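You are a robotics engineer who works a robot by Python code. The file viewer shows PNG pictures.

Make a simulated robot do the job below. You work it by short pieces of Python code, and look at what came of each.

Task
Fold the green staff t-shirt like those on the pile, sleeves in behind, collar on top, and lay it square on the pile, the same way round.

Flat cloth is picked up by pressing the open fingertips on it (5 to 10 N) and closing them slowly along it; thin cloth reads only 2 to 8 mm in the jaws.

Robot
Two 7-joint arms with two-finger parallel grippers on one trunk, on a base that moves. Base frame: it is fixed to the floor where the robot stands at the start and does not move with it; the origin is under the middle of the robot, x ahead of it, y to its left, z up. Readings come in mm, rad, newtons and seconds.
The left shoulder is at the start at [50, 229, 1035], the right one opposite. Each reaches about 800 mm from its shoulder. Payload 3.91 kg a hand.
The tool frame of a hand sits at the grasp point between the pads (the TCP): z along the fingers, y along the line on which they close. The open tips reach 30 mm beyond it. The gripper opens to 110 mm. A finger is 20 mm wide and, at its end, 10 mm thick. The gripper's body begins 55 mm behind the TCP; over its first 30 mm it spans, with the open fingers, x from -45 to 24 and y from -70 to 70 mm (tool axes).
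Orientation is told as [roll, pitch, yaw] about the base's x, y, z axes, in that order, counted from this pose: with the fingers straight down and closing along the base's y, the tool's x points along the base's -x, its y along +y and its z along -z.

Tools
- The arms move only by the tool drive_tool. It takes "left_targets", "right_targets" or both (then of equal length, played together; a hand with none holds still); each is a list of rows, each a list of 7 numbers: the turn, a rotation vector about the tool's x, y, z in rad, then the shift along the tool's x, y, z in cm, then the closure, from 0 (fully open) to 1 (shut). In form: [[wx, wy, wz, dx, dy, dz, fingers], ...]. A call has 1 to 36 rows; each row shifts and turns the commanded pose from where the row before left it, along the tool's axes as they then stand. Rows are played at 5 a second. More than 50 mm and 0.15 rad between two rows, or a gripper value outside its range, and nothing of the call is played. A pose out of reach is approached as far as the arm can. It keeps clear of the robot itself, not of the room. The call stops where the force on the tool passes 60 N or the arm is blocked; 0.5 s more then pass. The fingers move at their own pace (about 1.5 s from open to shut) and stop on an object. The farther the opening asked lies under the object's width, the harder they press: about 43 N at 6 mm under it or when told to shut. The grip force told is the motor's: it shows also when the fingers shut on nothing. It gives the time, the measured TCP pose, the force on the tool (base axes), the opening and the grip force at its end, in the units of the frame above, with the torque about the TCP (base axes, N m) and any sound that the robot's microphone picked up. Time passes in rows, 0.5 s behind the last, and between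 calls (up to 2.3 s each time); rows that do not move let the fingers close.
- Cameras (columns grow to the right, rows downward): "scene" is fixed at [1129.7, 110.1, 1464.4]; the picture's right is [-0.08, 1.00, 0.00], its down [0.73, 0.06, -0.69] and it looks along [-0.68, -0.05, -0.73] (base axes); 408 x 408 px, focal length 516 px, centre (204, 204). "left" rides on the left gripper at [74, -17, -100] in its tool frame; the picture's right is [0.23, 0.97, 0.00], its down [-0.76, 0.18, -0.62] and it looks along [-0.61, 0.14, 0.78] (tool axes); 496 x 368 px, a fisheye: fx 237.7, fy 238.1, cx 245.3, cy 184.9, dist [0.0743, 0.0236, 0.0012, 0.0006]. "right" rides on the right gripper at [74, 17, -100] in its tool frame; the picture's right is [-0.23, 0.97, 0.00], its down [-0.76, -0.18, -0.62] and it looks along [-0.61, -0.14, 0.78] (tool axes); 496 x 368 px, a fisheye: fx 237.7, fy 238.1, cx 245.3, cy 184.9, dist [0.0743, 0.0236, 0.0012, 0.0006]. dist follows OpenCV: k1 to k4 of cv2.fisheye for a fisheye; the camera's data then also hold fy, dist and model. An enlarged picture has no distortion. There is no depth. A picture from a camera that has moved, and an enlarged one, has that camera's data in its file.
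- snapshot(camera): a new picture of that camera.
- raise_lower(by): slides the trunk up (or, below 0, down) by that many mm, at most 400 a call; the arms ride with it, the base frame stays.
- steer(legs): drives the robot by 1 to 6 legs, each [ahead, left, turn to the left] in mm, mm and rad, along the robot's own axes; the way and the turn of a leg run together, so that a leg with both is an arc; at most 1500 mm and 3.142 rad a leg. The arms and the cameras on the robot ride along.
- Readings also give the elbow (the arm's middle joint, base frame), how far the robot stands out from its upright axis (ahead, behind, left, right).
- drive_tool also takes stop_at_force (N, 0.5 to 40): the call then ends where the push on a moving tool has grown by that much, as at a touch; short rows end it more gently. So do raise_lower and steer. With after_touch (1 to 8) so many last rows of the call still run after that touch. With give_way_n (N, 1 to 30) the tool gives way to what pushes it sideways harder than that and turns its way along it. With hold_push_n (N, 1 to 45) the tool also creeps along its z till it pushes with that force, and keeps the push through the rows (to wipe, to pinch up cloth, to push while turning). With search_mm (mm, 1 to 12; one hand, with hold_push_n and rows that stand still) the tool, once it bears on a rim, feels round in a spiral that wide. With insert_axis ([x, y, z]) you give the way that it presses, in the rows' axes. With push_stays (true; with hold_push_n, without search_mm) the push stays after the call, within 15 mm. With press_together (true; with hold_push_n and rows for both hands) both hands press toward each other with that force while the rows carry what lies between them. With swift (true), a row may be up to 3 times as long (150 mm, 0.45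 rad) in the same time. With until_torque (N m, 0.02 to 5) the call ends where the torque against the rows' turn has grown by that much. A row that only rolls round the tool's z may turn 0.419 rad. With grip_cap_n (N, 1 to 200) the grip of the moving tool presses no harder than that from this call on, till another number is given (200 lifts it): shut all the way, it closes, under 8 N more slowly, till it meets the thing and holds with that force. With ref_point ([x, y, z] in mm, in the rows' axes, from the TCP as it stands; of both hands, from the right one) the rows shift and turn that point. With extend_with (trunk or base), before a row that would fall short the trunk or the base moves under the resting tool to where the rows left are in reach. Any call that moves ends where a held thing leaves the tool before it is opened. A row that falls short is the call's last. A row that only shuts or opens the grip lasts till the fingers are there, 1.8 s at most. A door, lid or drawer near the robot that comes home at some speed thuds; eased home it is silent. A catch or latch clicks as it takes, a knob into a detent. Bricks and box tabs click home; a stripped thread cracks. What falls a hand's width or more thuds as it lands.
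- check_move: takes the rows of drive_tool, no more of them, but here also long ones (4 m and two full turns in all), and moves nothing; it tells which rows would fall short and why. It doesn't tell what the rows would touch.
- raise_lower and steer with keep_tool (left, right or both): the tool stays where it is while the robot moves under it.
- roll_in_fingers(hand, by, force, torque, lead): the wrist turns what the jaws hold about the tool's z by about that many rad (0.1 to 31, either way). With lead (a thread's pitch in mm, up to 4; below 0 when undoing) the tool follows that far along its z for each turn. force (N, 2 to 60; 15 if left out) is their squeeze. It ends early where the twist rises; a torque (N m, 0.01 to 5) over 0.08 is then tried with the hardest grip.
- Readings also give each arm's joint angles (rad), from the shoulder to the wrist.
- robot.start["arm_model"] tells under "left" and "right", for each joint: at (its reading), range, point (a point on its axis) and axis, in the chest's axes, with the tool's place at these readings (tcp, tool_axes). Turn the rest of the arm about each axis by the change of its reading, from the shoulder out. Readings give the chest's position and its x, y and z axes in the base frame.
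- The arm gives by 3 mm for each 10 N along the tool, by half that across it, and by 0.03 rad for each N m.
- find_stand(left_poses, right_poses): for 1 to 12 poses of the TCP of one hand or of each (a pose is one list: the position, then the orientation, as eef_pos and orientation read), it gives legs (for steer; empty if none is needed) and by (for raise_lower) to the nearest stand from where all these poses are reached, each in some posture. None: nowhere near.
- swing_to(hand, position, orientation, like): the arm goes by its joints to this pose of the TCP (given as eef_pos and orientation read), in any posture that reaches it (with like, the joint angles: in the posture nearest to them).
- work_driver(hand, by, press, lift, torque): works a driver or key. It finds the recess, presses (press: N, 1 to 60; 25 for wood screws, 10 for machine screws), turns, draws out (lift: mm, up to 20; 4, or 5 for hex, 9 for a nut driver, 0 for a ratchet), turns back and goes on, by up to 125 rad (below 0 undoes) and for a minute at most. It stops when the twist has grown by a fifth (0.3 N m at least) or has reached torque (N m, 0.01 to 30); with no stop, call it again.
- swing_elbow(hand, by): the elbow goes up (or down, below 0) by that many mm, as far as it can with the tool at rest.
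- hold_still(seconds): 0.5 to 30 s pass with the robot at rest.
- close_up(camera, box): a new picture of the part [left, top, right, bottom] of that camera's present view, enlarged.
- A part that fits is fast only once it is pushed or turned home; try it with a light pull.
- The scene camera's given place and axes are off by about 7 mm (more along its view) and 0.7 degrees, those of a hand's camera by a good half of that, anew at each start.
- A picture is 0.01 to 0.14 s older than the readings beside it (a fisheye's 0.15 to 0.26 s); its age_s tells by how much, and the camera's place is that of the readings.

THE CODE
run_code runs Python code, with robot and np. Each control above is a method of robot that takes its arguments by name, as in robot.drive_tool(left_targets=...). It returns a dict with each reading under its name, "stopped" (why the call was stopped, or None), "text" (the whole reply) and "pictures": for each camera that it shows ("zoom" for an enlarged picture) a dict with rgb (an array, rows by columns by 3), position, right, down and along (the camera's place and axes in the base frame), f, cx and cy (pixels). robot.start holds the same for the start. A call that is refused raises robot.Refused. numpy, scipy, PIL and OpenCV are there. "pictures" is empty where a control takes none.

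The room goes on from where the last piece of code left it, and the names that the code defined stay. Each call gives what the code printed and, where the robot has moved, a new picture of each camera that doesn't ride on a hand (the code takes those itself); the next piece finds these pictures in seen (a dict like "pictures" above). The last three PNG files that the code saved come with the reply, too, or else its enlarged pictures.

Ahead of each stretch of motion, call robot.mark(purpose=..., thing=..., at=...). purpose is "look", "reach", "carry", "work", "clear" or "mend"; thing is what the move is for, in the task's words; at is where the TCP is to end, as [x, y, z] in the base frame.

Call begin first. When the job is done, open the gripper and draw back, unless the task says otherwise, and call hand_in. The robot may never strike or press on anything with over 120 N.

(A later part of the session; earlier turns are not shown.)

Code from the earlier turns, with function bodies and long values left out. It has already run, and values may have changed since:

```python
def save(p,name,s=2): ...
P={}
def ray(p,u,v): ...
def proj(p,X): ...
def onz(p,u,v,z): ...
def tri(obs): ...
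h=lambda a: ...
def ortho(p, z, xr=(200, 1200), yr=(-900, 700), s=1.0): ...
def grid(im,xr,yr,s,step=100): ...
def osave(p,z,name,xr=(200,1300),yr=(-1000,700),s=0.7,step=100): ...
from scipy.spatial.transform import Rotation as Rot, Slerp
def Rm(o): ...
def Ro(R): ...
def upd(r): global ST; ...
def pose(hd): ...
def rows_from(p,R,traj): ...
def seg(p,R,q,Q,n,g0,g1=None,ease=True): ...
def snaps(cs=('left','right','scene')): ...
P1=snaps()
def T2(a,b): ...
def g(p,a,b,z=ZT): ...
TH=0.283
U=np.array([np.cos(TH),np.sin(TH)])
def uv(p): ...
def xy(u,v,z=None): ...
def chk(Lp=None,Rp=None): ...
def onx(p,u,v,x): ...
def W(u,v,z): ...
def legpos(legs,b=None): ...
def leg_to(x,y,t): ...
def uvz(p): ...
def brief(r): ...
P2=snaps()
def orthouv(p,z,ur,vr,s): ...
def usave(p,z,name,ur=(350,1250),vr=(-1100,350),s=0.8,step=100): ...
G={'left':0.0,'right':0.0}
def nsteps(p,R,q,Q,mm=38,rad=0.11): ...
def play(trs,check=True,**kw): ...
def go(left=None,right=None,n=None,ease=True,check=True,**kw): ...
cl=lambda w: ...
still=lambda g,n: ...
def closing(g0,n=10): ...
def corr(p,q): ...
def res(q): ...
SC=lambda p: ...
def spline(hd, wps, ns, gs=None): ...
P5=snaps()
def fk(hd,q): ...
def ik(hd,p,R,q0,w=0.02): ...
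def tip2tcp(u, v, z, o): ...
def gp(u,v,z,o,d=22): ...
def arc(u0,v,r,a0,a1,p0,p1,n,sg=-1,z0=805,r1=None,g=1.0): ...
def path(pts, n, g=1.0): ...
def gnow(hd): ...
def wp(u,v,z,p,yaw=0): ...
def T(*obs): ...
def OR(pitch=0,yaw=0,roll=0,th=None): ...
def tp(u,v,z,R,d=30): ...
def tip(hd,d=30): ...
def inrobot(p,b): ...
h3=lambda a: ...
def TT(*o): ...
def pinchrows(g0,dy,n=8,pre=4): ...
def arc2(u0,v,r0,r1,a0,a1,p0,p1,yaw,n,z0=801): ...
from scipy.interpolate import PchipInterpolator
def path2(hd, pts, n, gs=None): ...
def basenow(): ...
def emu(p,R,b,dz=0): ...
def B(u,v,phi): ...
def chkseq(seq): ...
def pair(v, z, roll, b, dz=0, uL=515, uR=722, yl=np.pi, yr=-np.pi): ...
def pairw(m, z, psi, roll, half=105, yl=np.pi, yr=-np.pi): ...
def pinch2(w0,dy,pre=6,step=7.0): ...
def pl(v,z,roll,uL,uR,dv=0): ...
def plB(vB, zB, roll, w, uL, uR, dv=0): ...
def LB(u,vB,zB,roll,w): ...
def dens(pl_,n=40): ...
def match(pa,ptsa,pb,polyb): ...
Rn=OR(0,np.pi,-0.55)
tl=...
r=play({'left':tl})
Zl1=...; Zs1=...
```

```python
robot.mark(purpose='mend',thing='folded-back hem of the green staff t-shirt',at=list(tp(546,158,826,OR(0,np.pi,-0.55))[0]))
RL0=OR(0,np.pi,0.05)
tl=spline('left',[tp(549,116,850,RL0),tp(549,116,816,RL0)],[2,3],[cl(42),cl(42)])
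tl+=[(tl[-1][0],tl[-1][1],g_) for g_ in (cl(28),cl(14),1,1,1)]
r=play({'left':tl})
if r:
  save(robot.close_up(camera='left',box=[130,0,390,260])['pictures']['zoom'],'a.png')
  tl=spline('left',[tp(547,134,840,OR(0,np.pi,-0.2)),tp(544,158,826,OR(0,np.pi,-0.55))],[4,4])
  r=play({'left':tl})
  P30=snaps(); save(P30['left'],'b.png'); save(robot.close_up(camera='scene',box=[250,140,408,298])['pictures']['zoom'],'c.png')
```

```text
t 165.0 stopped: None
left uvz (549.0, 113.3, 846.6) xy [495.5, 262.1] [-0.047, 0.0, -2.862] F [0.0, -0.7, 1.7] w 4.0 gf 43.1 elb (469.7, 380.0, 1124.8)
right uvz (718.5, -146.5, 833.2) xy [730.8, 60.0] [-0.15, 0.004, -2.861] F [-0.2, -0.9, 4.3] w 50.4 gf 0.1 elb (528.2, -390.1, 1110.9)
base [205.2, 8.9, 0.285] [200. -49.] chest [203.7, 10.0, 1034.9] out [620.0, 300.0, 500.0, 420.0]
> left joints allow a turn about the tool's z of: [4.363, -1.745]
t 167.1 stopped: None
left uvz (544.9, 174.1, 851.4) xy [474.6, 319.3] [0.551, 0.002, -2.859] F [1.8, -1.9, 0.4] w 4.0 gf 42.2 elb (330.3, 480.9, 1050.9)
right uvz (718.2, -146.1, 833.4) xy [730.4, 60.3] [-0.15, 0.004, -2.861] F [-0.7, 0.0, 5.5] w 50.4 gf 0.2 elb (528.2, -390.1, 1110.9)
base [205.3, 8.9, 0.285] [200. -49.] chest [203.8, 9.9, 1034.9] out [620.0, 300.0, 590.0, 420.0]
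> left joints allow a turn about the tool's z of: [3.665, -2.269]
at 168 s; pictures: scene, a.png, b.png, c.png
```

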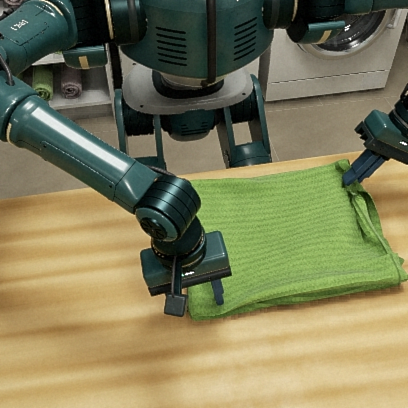

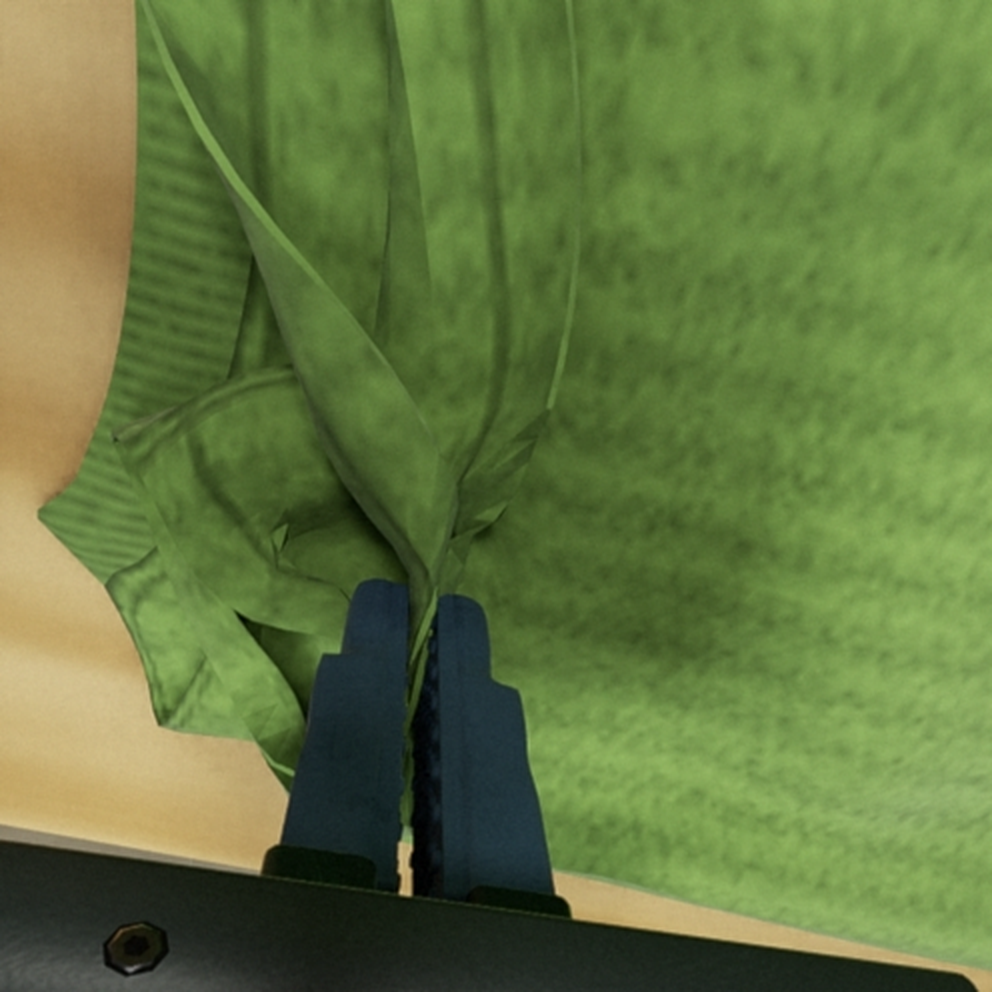

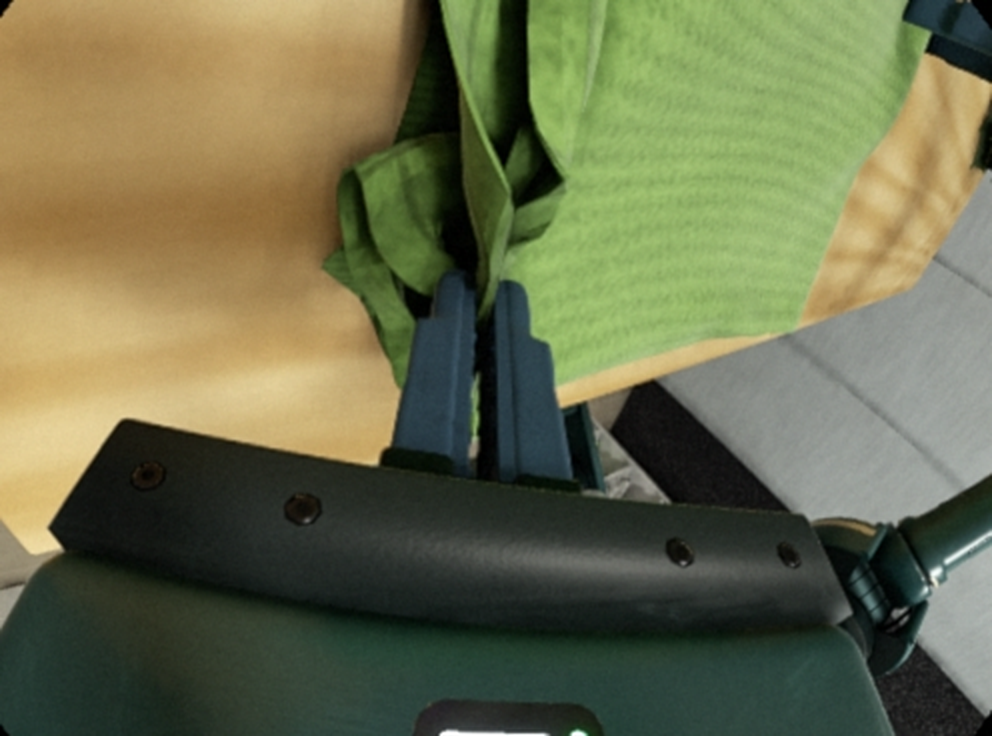

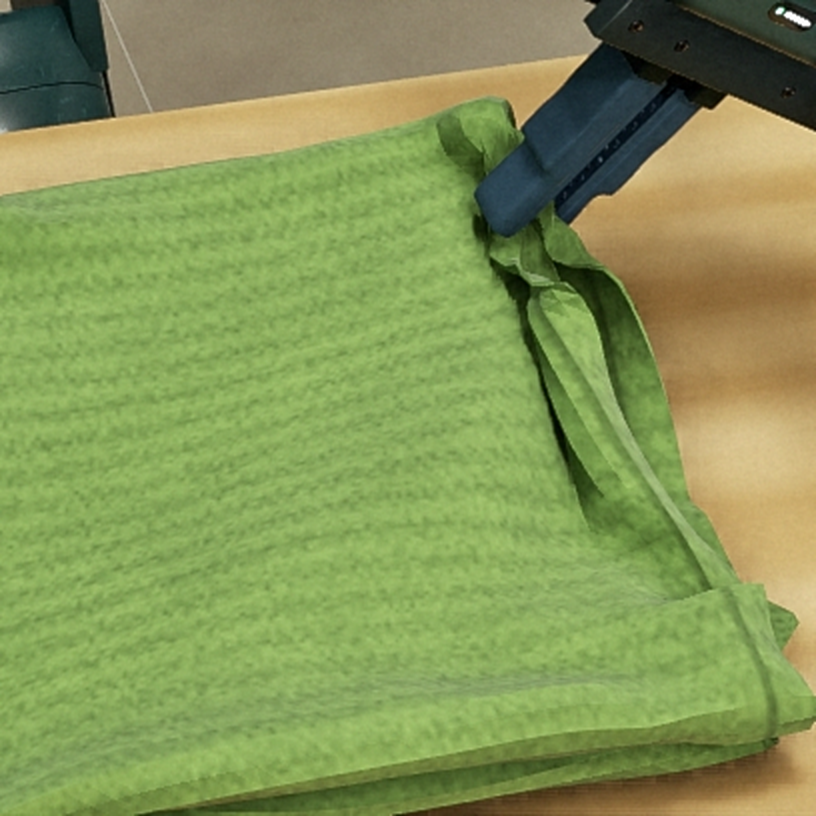

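```python
Rn=OR(0,np.pi,-0.55)
tl=spline('left',[tp(544,150,824,Rn),tp(544,156,822,Rn),tp(542,200,816,Rn),tp(540,205,870,OR(0,np.pi,-0.3))],[2,3,4,3],[1,cl(18),cl(18),cl(30)])
r=play({'left':tl})
if r:
  P31=snaps(); save(P31['left'],'b.png'); save(robot.close_up(camera='scene',box=[150,120,408,378])['pictures']['zoom'],'c.png')
  usave(SC(P31['scene']),815,'a.png',ur=(420,820),vr=(-300,230),s=2,step=50)
```

```text
t 173.2 stopped: None
left uvz (538.6, 214.2, 899.1) xy [457.4, 356.1] [0.3, -0.002, -2.857] F [0.0, -0.3, 1.2] w 29.6 gf 0.0 elb (325.3, 481.3, 1066.0)
right uvz (718.1, -146.2, 833.4) xy [730.4, 60.1] [-0.15, 0.005, -2.86] F [0.4, 0.6, 4.8] w 50.2 gf 0.1 elb (528.1, -390.0, 1110.0)
base [205.2, 8.9, 0.285] [200. -49.] chest [203.7, 10.2, 1034.9] out [620.0, 300.0, 590.0, 420.0]
> left joints allow a turn about the tool's z of: [3.84, -2.094]
at 174 s; pictures: scene, b.png, c.png, a.png
```

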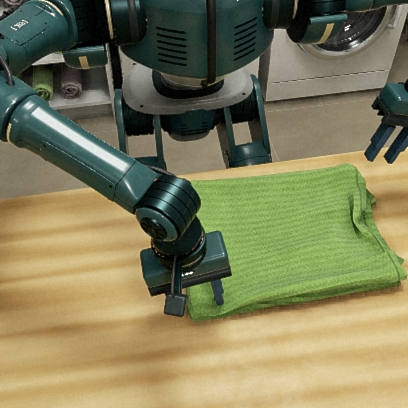

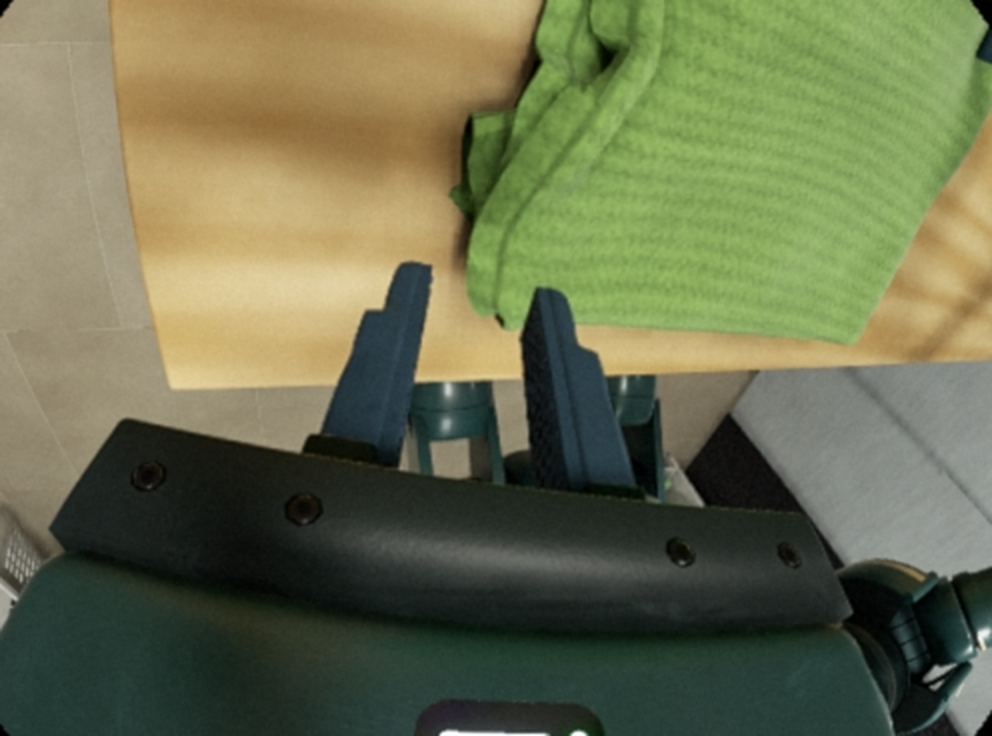

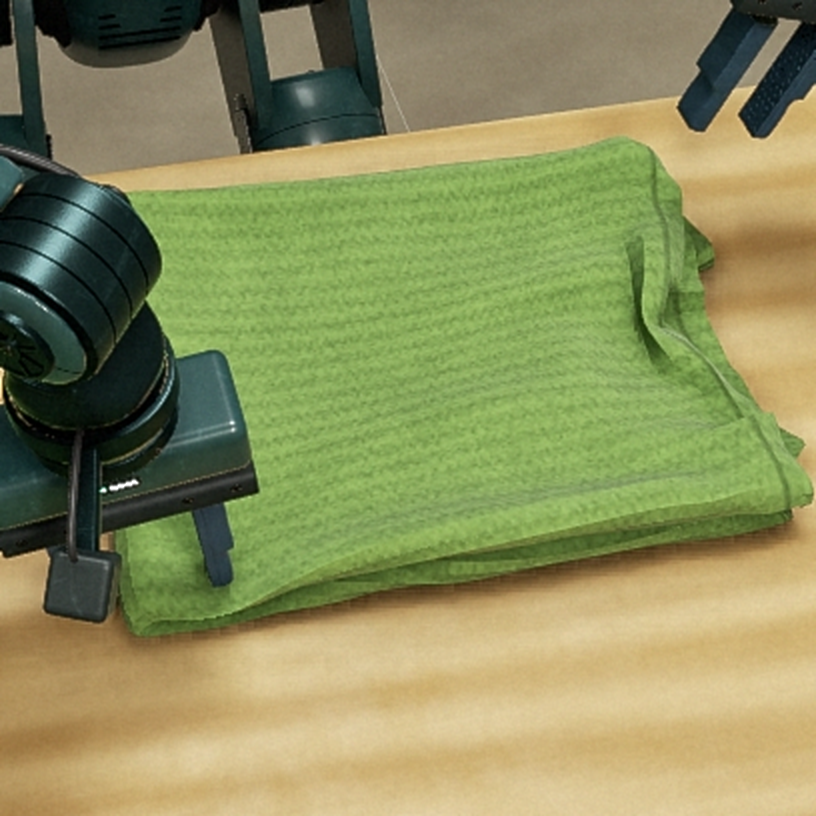

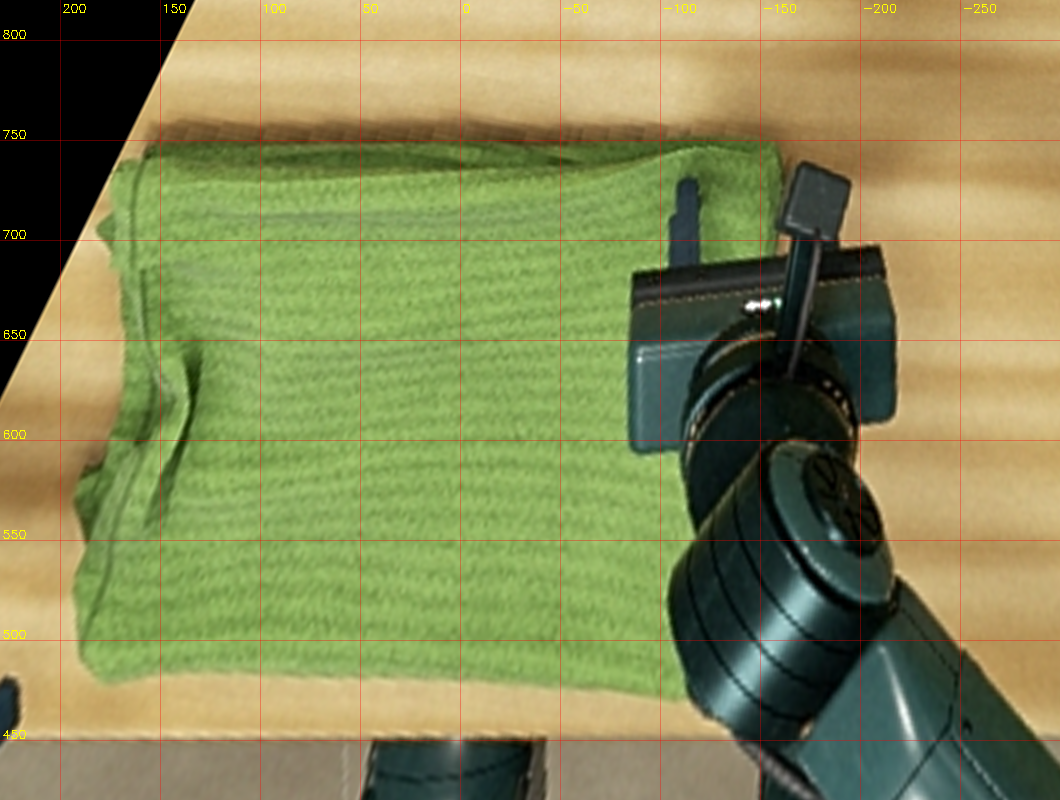

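```python
robot.mark(purpose='reach',thing='fold of the green staff t-shirt',at=list(tp(508,-135,808,OR(0,np.pi,0.15))[0]))
RLp=OR(0,np.pi,0.15)
tl=spline('left',[tp(520,20,885,OR(0,np.pi,0)),tp(508,-135,860,RLp)],[6,6],[cl(42),cl(50)])
r=play({'left':tl})
if r:
  P32=snaps(); save(P32['left'],'a.png'); usave(P32['left'],812,'b.png',ur=(420,640),vr=(-240,-20),s=3.5,step=25); usave(P32['right'],810,'c.png',ur=(580,800),vr=(-240,-20),s=3.5,step=25)
```

```text
t 176.7 stopped: None
left uvz (507.9, -139.4, 889.3) xy [526.6, 8.0] [-0.149, -0.002, -2.859] F [-0.1, -0.7, 1.0] w 50.7 gf 0.2 elb (525.4, 120.2, 1163.0)
right uvz (718.1, -146.2, 833.3) xy [730.4, 60.1] [-0.15, 0.005, -2.86] F [-0.4, 0.6, 5.8] w 50.2 gf 0.1 elb (528.2, -390.1, 1111.0)
base [205.2, 8.9, 0.285] [200. -49.] chest [203.7, 10.2, 1035.4] out [620.0, 300.0, 300.0, 420.0]
> left joints allow a turn about the tool's z of: [4.712, -1.745]
at 177 s; pictures: scene, a.png, b.png, c.png
```

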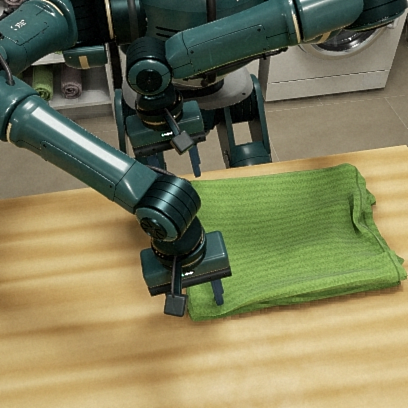

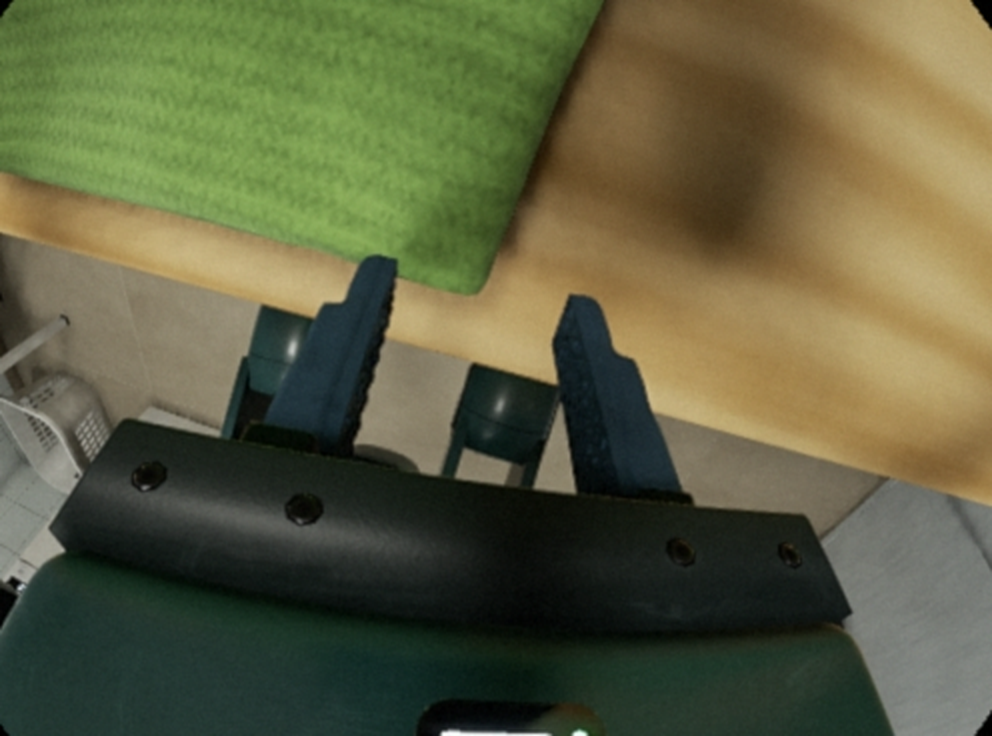

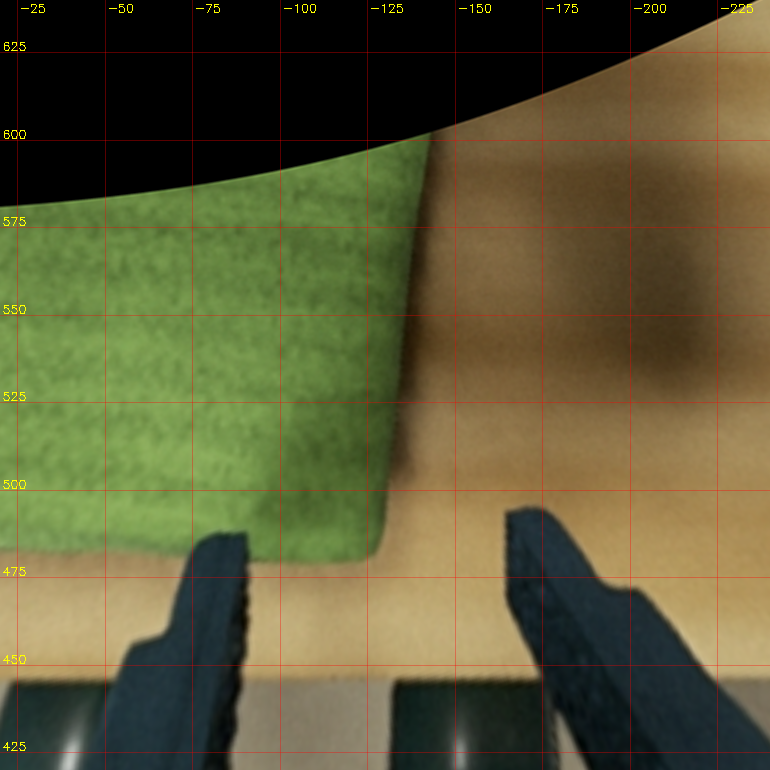

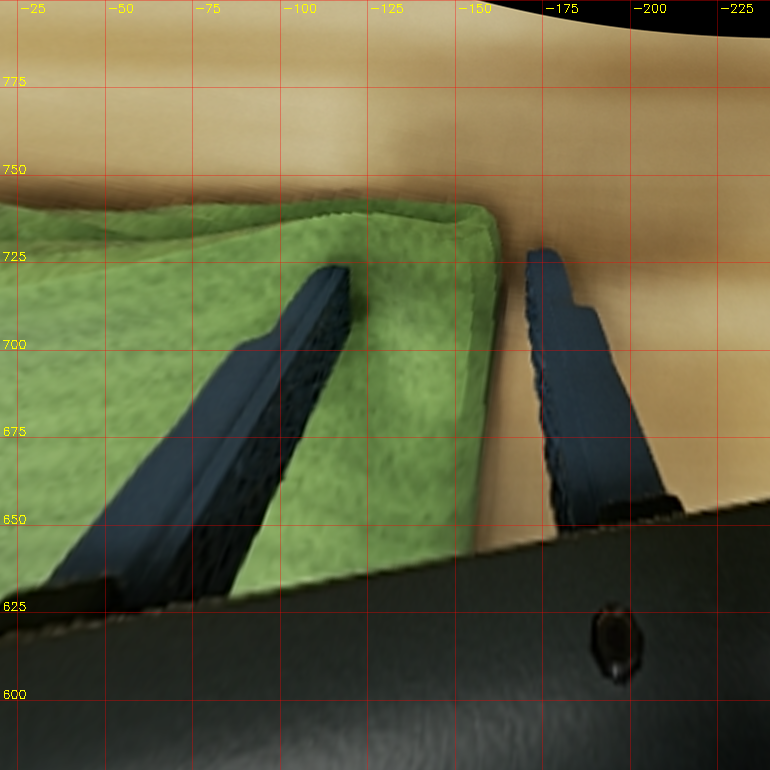

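```python
r=play({'left':spline('left',[tp(508,-114,812,RLp)],[4],[cl(50)])})
if r:
  robot.mark(purpose='work',thing='pinch the fold of the green staff t-shirt',at=W(718,-126,835))
  def pinch3(w0,dy,pre,wend=14,step=6.0):
    ws=list(np.linspace(w0,wend+6,int(round((w0-wend-6)/step))+1)[1:])+[8,0]
    rows=still(cl(w0),pre); last=w0
    for w in ws:
        we=max(w,wend-3); rows.append([0,0,0,0,float(np.sign(dy)*(last-we)/2/10),0,float(cl(w))]); last=we
    return rows+still(1,2)
  r=upd(robot.drive_tool(left_targets=pinch3(50,-1,7),right_targets=pinch3(50,-1,7),hold_push_n=8)); brief(r)
  G['left']=G['right']=1.0
  Zl=robot.close_up(camera='left',box=[130,30,370,270])['pictures']['zoom']; save(Zl,'a.png')
  Zr=robot.close_up(camera='right',box=[140,30,380,270])['pictures']['zoom']; save(Zr,'b.png')
  save(robot.close_up(camera='scene',box=[150,120,408,378])['pictures']['zoom'],'c.png')
```

```text
t 178.0 stopped: None
left uvz (508.6, -119.0, 841.8) xy [521.6, 27.8] [-0.147, -0.002, -2.859] F [0.3, -0.5, 0.9] w 50.7 gf 0.0 elb (534.7, 129.8, 1144.0)
right uvz (718.1, -146.2, 833.4) xy [730.4, 60.1] [-0.15, 0.005, -2.86] F [-0.2, 0.6, 5.5] w 50.2 gf 0.1 elb (528.2, -390.1, 1111.0)
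base [205.2, 8.9, 0.285] [200. -49.] chest [203.7, 10.1, 1035.4] out [620.0, 300.0, 300.0, 420.0]
> left joints allow a turn about the tool's z of: [4.712, -1.571]
t 181.9 stopped: None
left uvz (508.1, -98.6, 833.8) xy [515.4, 47.2] [-0.147, 0.002, -2.859] F [2.3, -2.2, 7.3] w 7.2 gf 33.4 elb (537.5, 146.8, 1143.9)
right uvz (718.0, -126.5, 836.2) xy [724.8, 79.0] [-0.154, 0.009, -2.861] F [-0.7, -0.2, 7.3] w 7.4 gf 39.5 elb (533.0, -376.7, 1111.0)
base [205.3, 8.9, 0.285] [200. -49.] chest [203.4, 9.9, 1035.4] out [620.0, 300.0, 300.0, 400.0]
> left joints allow a turn about the tool's z of: [4.712, -1.571]
> right joints allow a turn about the tool's z of: [2.269, -3.84]
at 183 s; pictures: scene, a.png, b.png, c.png
```

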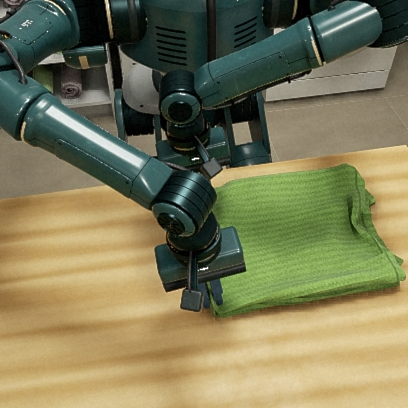

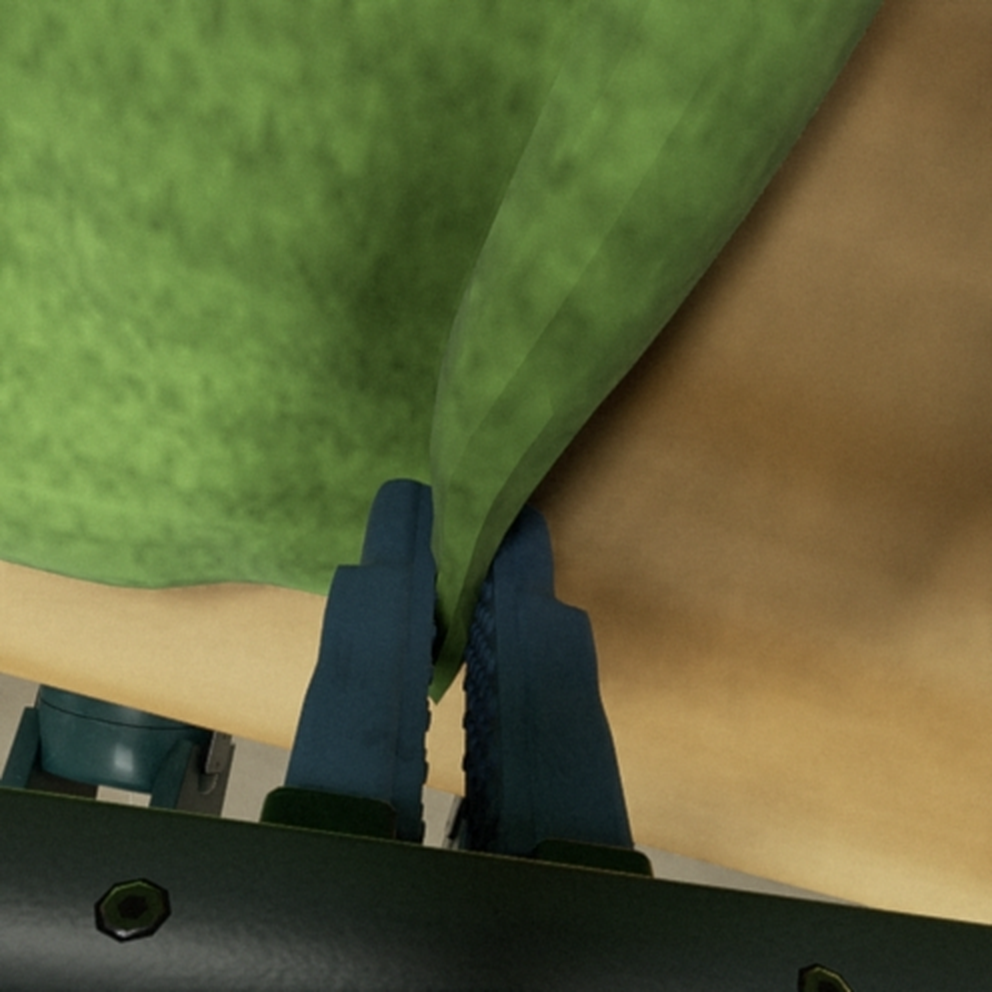

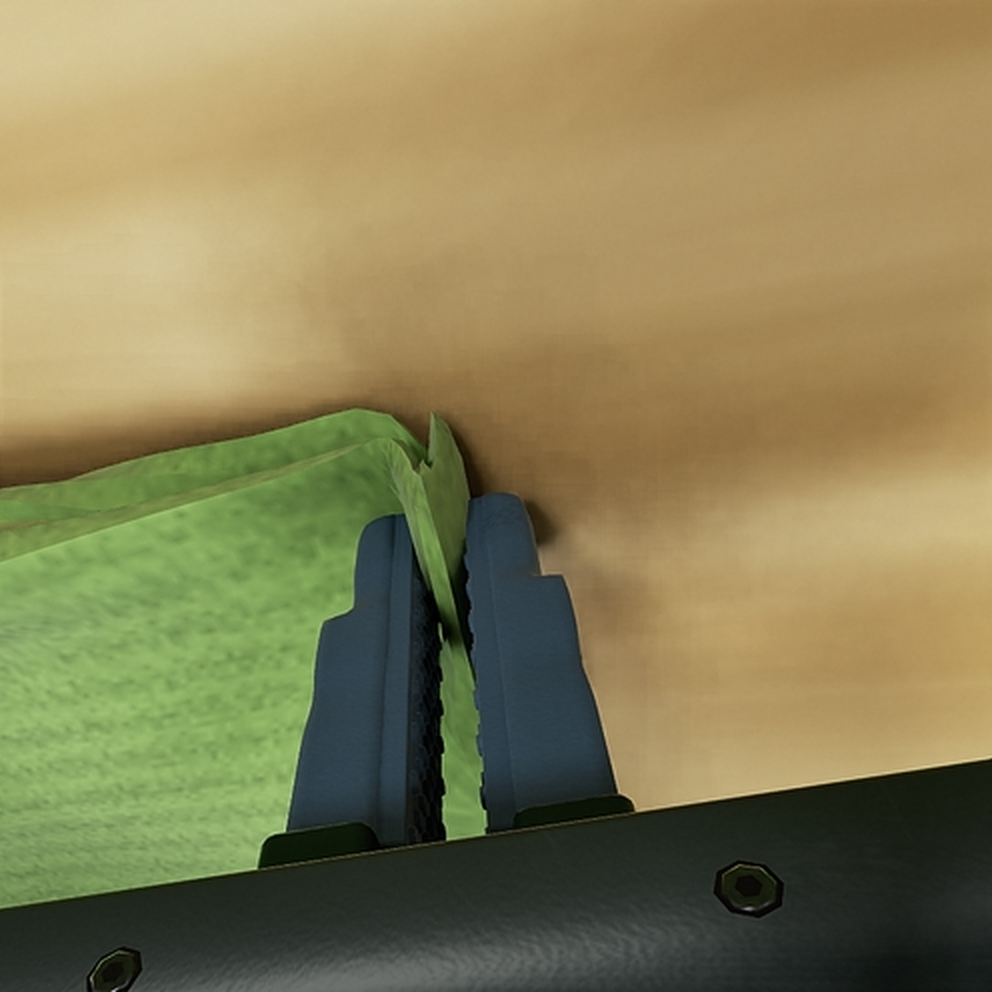

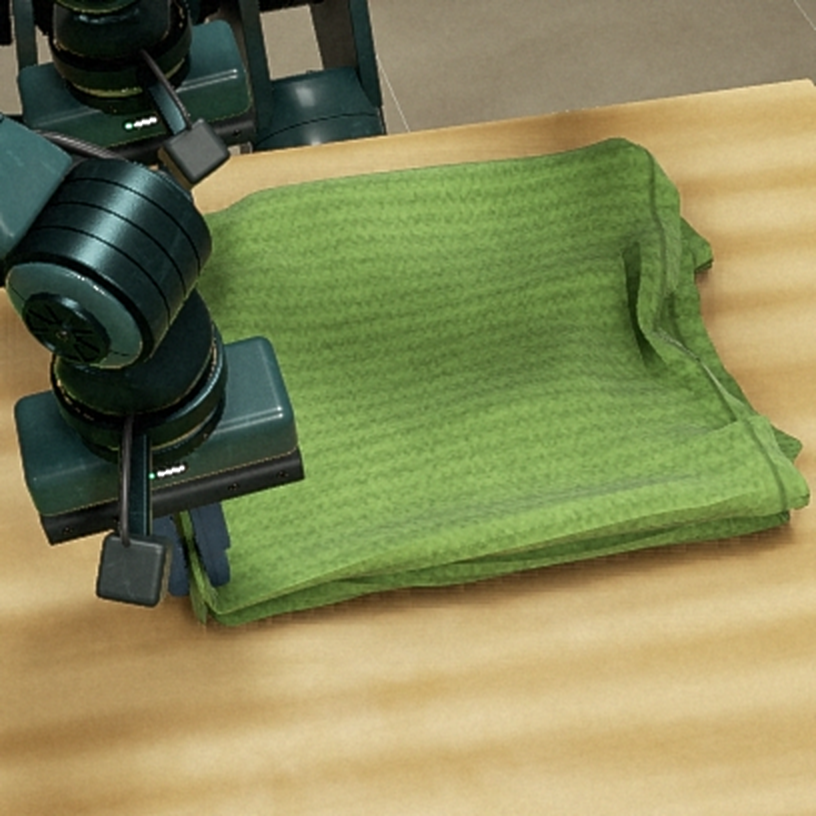

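```python
robot.mark(purpose='carry',thing='green staff t-shirt to the pile',at=[1245,-515,900])
def pairpath(keys,ns,half=106.0,g=1.0):
    # keys: (x,y,z,psi,roll) of the tips' midpoint; the first is taken from the present pose
    pL,RL_=pose('left'); pR,RR_=pose('right'); tL=pL+30*RL_[:,2]; tR=pR+30*RR_[:,2]
    m=(tL+tR)/2; d=tR-tL; psi0=np.arctan2(d[1],d[0])-TH
    n0=np.array([-np.sin(psi0+TH),np.cos(psi0+TH),0]); roll0=np.arcsin((RL_[:,2]+RR_[:,2])@n0/2)
    A=np.array([[*m,psi0,roll0]]+[list(k) for k in keys],float); t=np.r_[0,np.cumsum(ns)]
    f=PchipInterpolator(t,A); a0=pairw(A[0,:2],A[0,2],A[0,3],A[0,4],half)
    off=[(pL-a0[0][0],Rot.from_matrix(RL_@a0[0][1].T).as_rotvec()),(pR-a0[1][0],Rot.from_matrix(RR_@a0[1][1].T).as_rotvec())]
    out={'left':[],'right':[]}
    for i in range(1,t[-1]+1):
        a=f(i); q=pairw(a[:2],a[2],a[3],a[4],half); k=max(0,1-i/min(6,t[-1]))
        for j,hd in enumerate(('left','right')):
            out[hd].append((q[j][0]+k*off[j][0],Rot.from_rotvec(k*off[j][1]).as_matrix()@q[j][1],g))
    return out
trs=pairpath([(*xy(614,-90),880,-0.1,0.1),(*xy(618,-45),1000,-0.08,0.1),(*xy(625,-10),1095,-0.12,0.2)],[4,5,4])
r=play(trs)
if r:
  P33=snaps(); save(P33['left'],'a.png'); save(P33['right'],'b.png'); save(P33['scene'],'c.png')
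```

```text
t 185.7 stopped: None
left uvz (520.4, -2.0, 1121.7) xy [500.3, 143.4] [-0.201, -0.003, -2.976] F [0.6, -0.3, 0.1] w 7.0 gf 33.5 elb (442.2, 249.3, 1269.0)
right uvz (731.3, -28.0, 1119.8) xy [710.0, 177.3] [-0.194, -0.005, -2.981] F [-0.5, -0.2, -0.8] w 7.2 gf 37.9 elb (507.5, -242.3, 1203.9)
base [205.2, 8.9, 0.285] [200. -49.] chest [204.3, 10.6, 1035.3] out [630.0, 300.0, 350.0, 300.0]
> left joints allow a turn about the tool's z of: [4.363, -2.269]
> right joints allow a turn about the tool's z of: [2.269, -3.84]
at 186 s; pictures: scene, a.png, b.png, c.png
```

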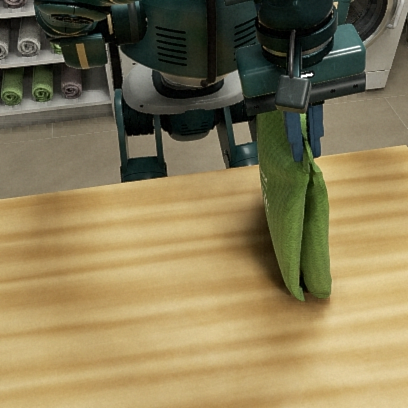

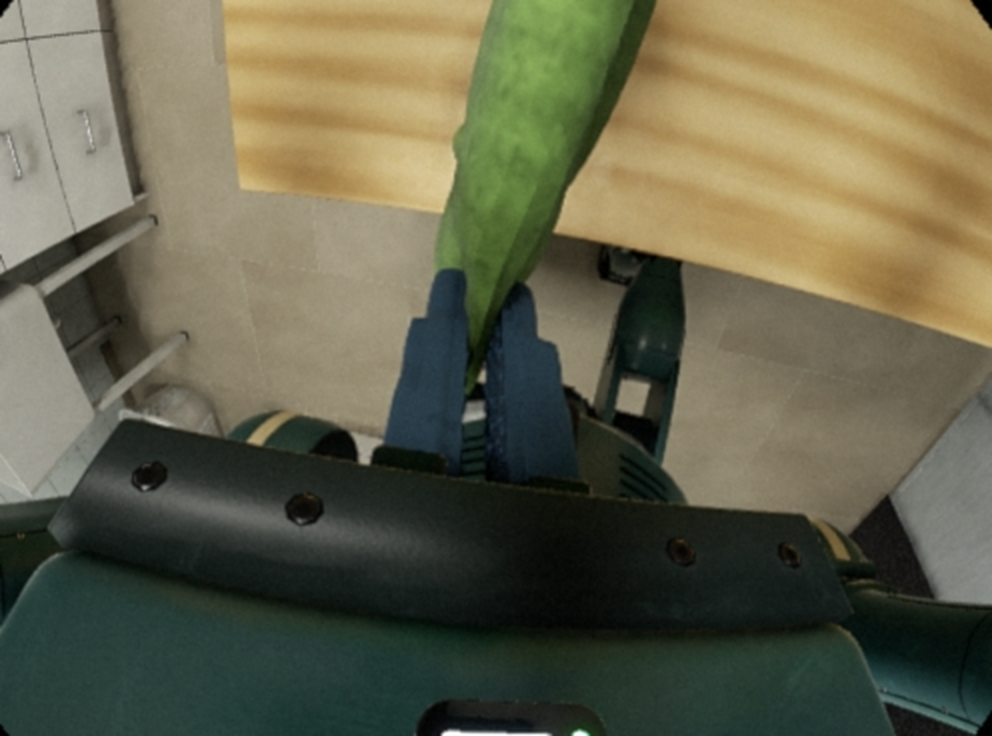

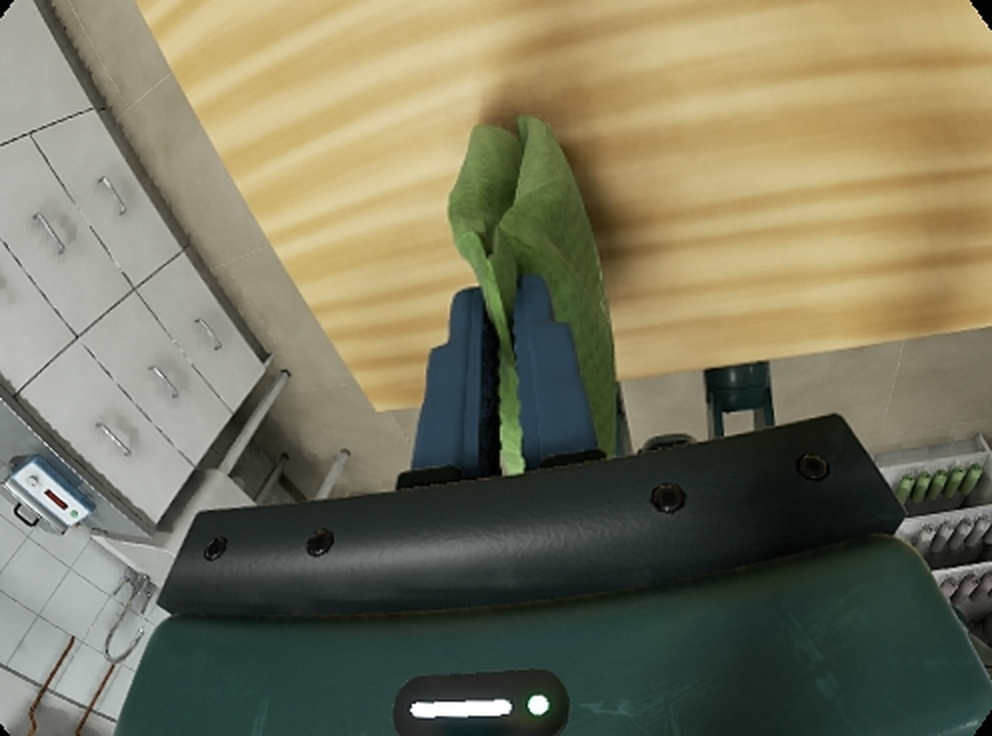

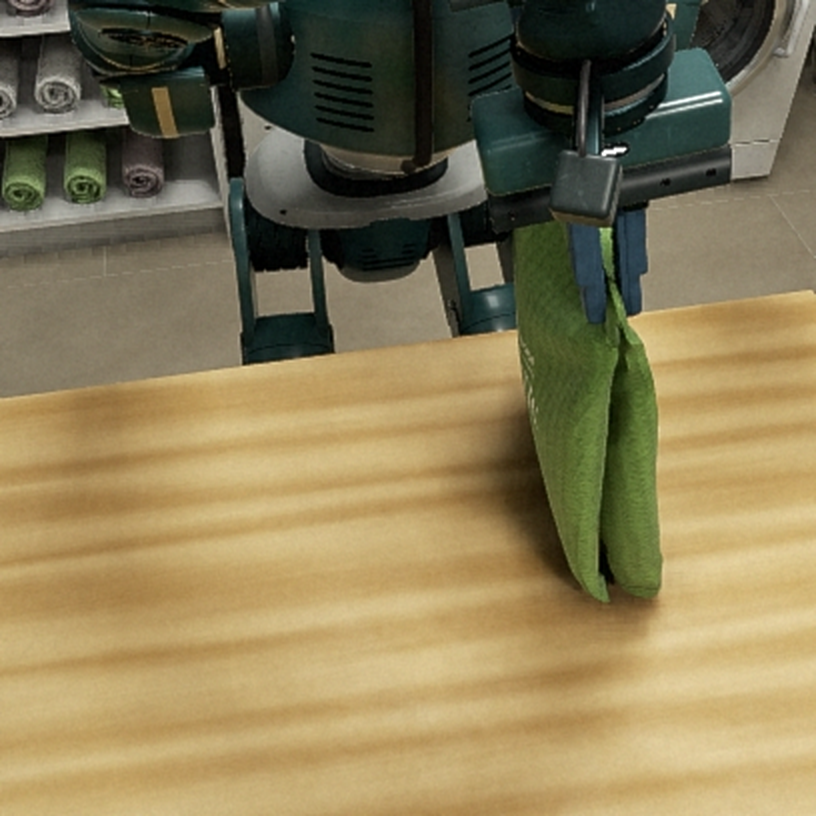

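```python
trs=pairpath([(*xy(630,0),1150,-0.25,0.28),(*xy(630,-10),1200,-0.8,0.4),(*xy(600,-48),1215,-np.pi/2,0.4)],[3,6,8])
r=play(trs)
if r:
  P34=snaps(); save(P34['left'],'a.png'); save(P34['right'],'b.png'); save(robot.close_up(camera='scene',box=[140,0,408,268])['pictures']['zoom'],'c.png')
```

```text
t 191.0 stopped: None
left uvz (589.3, 57.0, 1241.7) xy [549.9, 219.3] [-0.396, 0.0, 1.848] F [0.2, -0.9, 0.2] w 6.7 gf 32.1 elb (414.9, 299.0, 1269.0)
right uvz (588.9, -154.5, 1242.8) xy [608.6, 16.1] [-0.4, -0.003, 1.854] F [1.2, 0.5, -1.5] w 6.8 gf 36.3 elb (356.2, -383.7, 1305.0)
base [205.2, 8.9, 0.285] [200. -49.] chest [204.3, 10.3, 1034.6] out [420.0, 300.0, 410.0, 410.0]
> left joints allow a turn about the tool's z of: [2.443, -3.665]
> right joints allow a turn about the tool's z of: [0.524, -5.585]
at 192 s; pictures: scene, a.png, b.png, c.png
```

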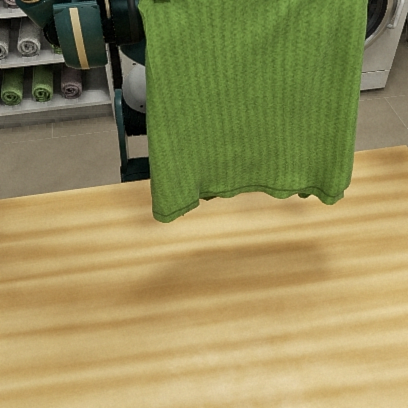

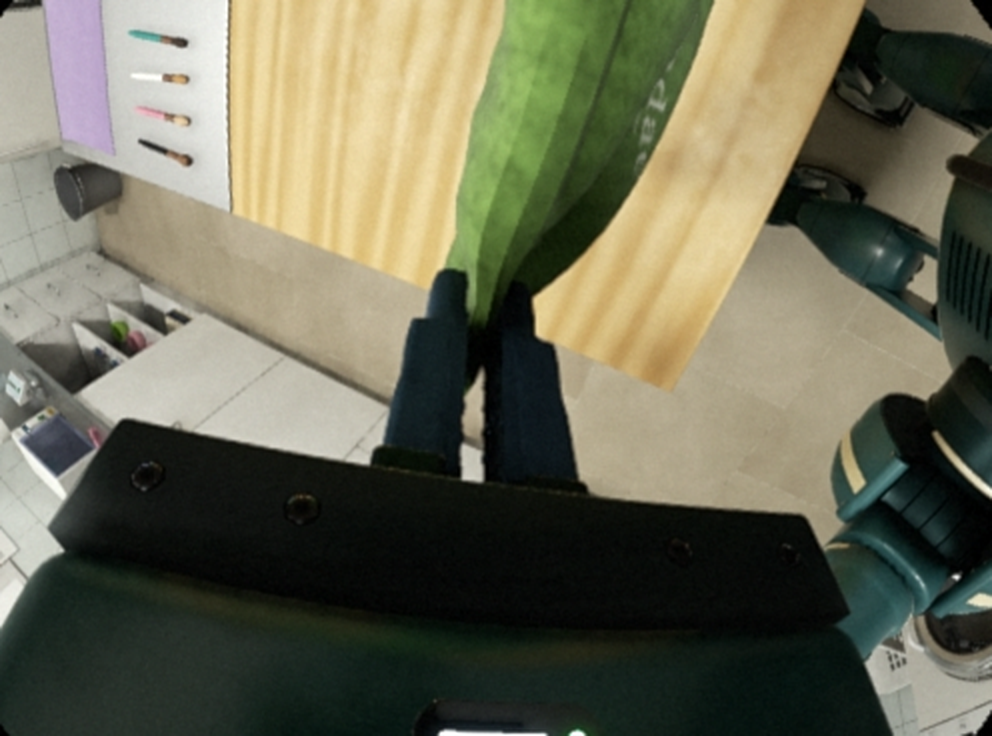

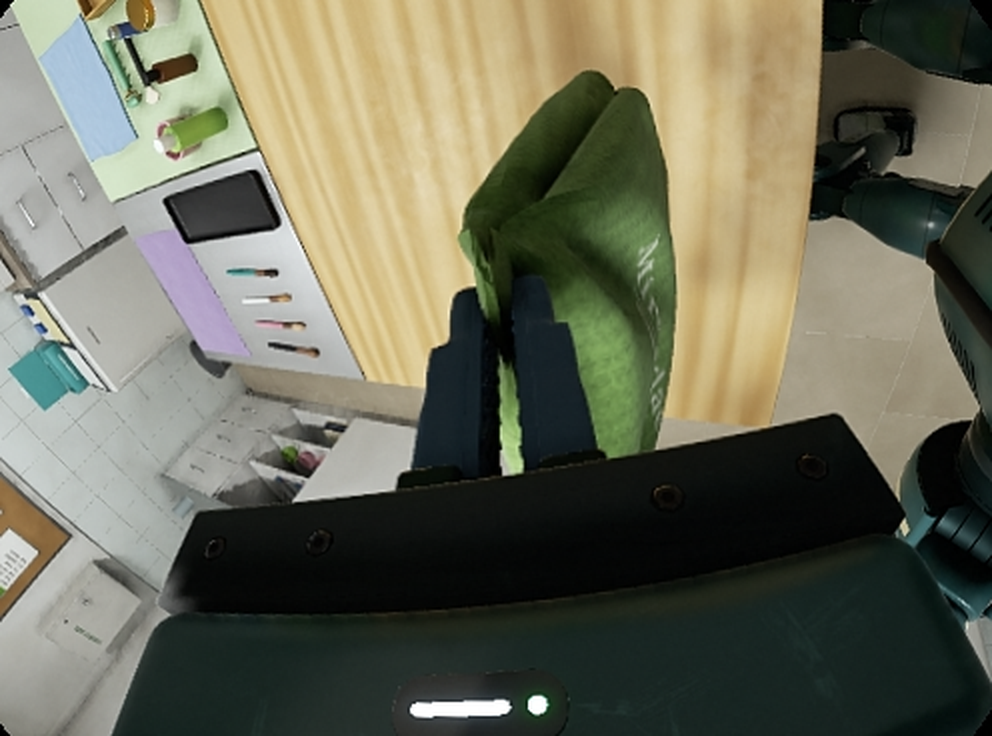

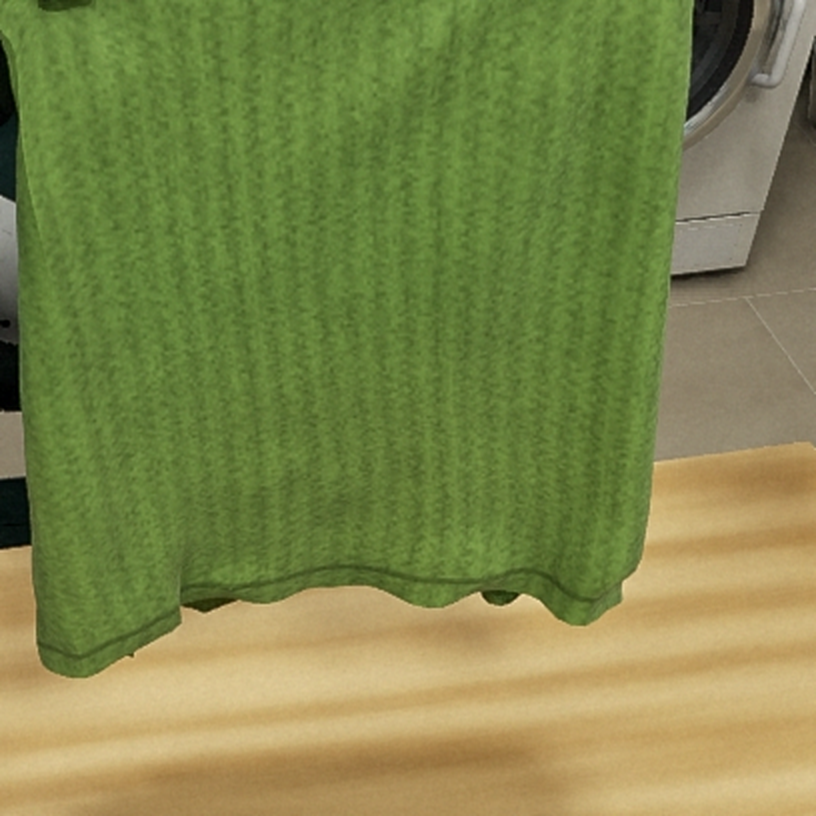

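```python
Zh=SC(robot.close_up(camera='scene',box=[140,0,408,268])['pictures']['zoom'])
def onu(p,a,b,u):
    o,d=ray(p,h(a),h(b)); return uvz(o+d*(u-o[:2]@U)/(d[:2]@U))
for n,a in dict(hemR=(60,672),hemL=(620,605),hemM=(350,587),colR=(205,610),colL=(500,602),sideR=(20,300),sideL=(672,250),topR=(3,40),topL=(692,5)).items():
    print(n,[onu(Zh,*a,u) for u in (580,600,620)])
print('tips',tip('left'),tip('right'))
Rr=P34['right']
print('hem corner',T((Zh,45,668),(Rr,590,72)))
print('shoulder',[uvz(onz(Rr,h(630),h(88),z)) for z in (880,900,920)])
print('print',[onu(Rr,650,300,u) for u in (560,570,580)])
```

```text
hemR [(580.0, -179.6, 843.9), (600.0, -180.8, 866.5), (620.0, -182.0, 889.0)]
hemL [(580.0, 129.6, 832.9), (600.0, 117.0, 855.9), (620.0, 104.4, 878.8)]
hemM [(580.0, -26.7, 877.3), (600.0, -33.5, 898.6), (620.0, -40.4, 919.9)]
colR [(580.0, -103.0, 875.3), (600.0, -107.0, 896.7), (620.0, -111.0, 918.1)]
colL [(580.0, 58.3, 849.3), (600.0, 48.3, 871.7), (620.0, 38.4, 894.1)]
sideR [(580.0, -181.2, 1075.7), (600.0, -182.4, 1089.7), (620.0, -183.5, 1103.7)]
sideL [(580.0, 106.1, 1063.5), (600.0, 94.3, 1077.9), (620.0, 82.6, 1092.4)]
topR [(580.0, -178.1, 1187.5), (600.0, -179.3, 1197.4), (620.0, -180.6, 1207.3)]
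topL [(580.0, 87.9, 1176.3), (600.0, 76.9, 1186.6), (620.0, 65.8, 1196.9)]
tips (600.8, 57.0, 1214.0) (600.6, -154.4, 1215.2)
hem corner ((630.8, -186.1, 906.1), [3.4, 3.4])
shoulder [(603.4, -161.8, 880.0), (600.3, -164.8, 900.0), (597.2, -167.7, 920.0)]
print [(560.0, -114.3, 1151.7), (570.0, -71.5, 1084.8), (580.0, -28.6, 1018.0)]
at 193 s; pictures: 421_zoom.png
```

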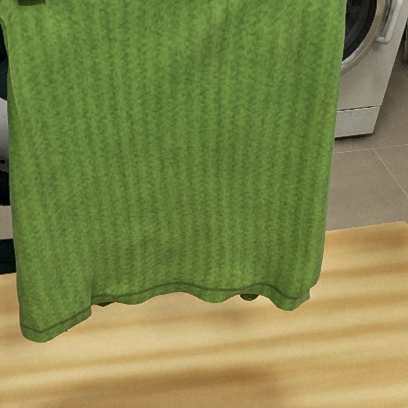

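```python
for a in ((50,215),(175,355),(235,405),(0,150)): print('floor line',uvz(onz(P['right'],h(a[0]),h(a[1]),0)))
print('P1',[uvz(onz(P1['right'],h(a),h(b),0)) for a,b in ((0,10),(120,135))])
print('P5',[uvz(onz(P5['right'],h(a),h(b),0)) for a,b in ((0,100),(100,300),(190,410))], 'legs',[uvz(onz(P5['right'],h(a),h(b),0)) for a,b in ((238,208),(846,78))])
bn=basenow()
def leg_to2(x,y,t):
    bx,by,bt=basenow(); dx,dy=x-bx,y-by; th=t-bt
    a=np.cos(bt)*dx+np.sin(bt)*dy; l=-np.sin(bt)*dx+np.cos(bt)*dy
    s=np.sin(th)/th; c=(1-np.cos(th))/th
    a,l=np.linalg.solve([[s,-c],[c,s]],[a,l]); return [float(a),float(l),float(th)]
lg=leg_to2(500,-508,-0.024); print(lg)
for k in (0.2,0.4,0.6,0.8,1):
    x,y,t=legpos([[k*lg[0],k*lg[1],k*lg[2]]],bn); print(uv((x,y)),round(t,2))
save(P['right'],'a.png'); save(P2['right'],'b.png')
```

```text
floor line (-106.4, -1500.9, 0.0)
floor line (481.7, -1529.6, 0.0)
floor line (749.4, -1502.8, 0.0)
floor line (-347.2, -1480.5, 0.0)
P1 [(30.7, -1539.9, 0.0), (502.5, -1569.2, 0.0)]
P5 [(2.5, -1508.6, 0.0), (550.5, -1566.2, -0.0), (966.1, -1524.0, 0.0)] legs [(464.2, -1024.3, 0.0), (461.9, 282.3, 0.0)]
[226.99324647391552, -554.4097390690638, -0.3076981065205475]
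[ 241. -159.] 0.22
[ 276. -274.] 0.16
[ 304. -390.] 0.1
[ 325. -508.] 0.04
[ 338. -627.] -0.02
at 193 s; pictures: a.png, b.png
```

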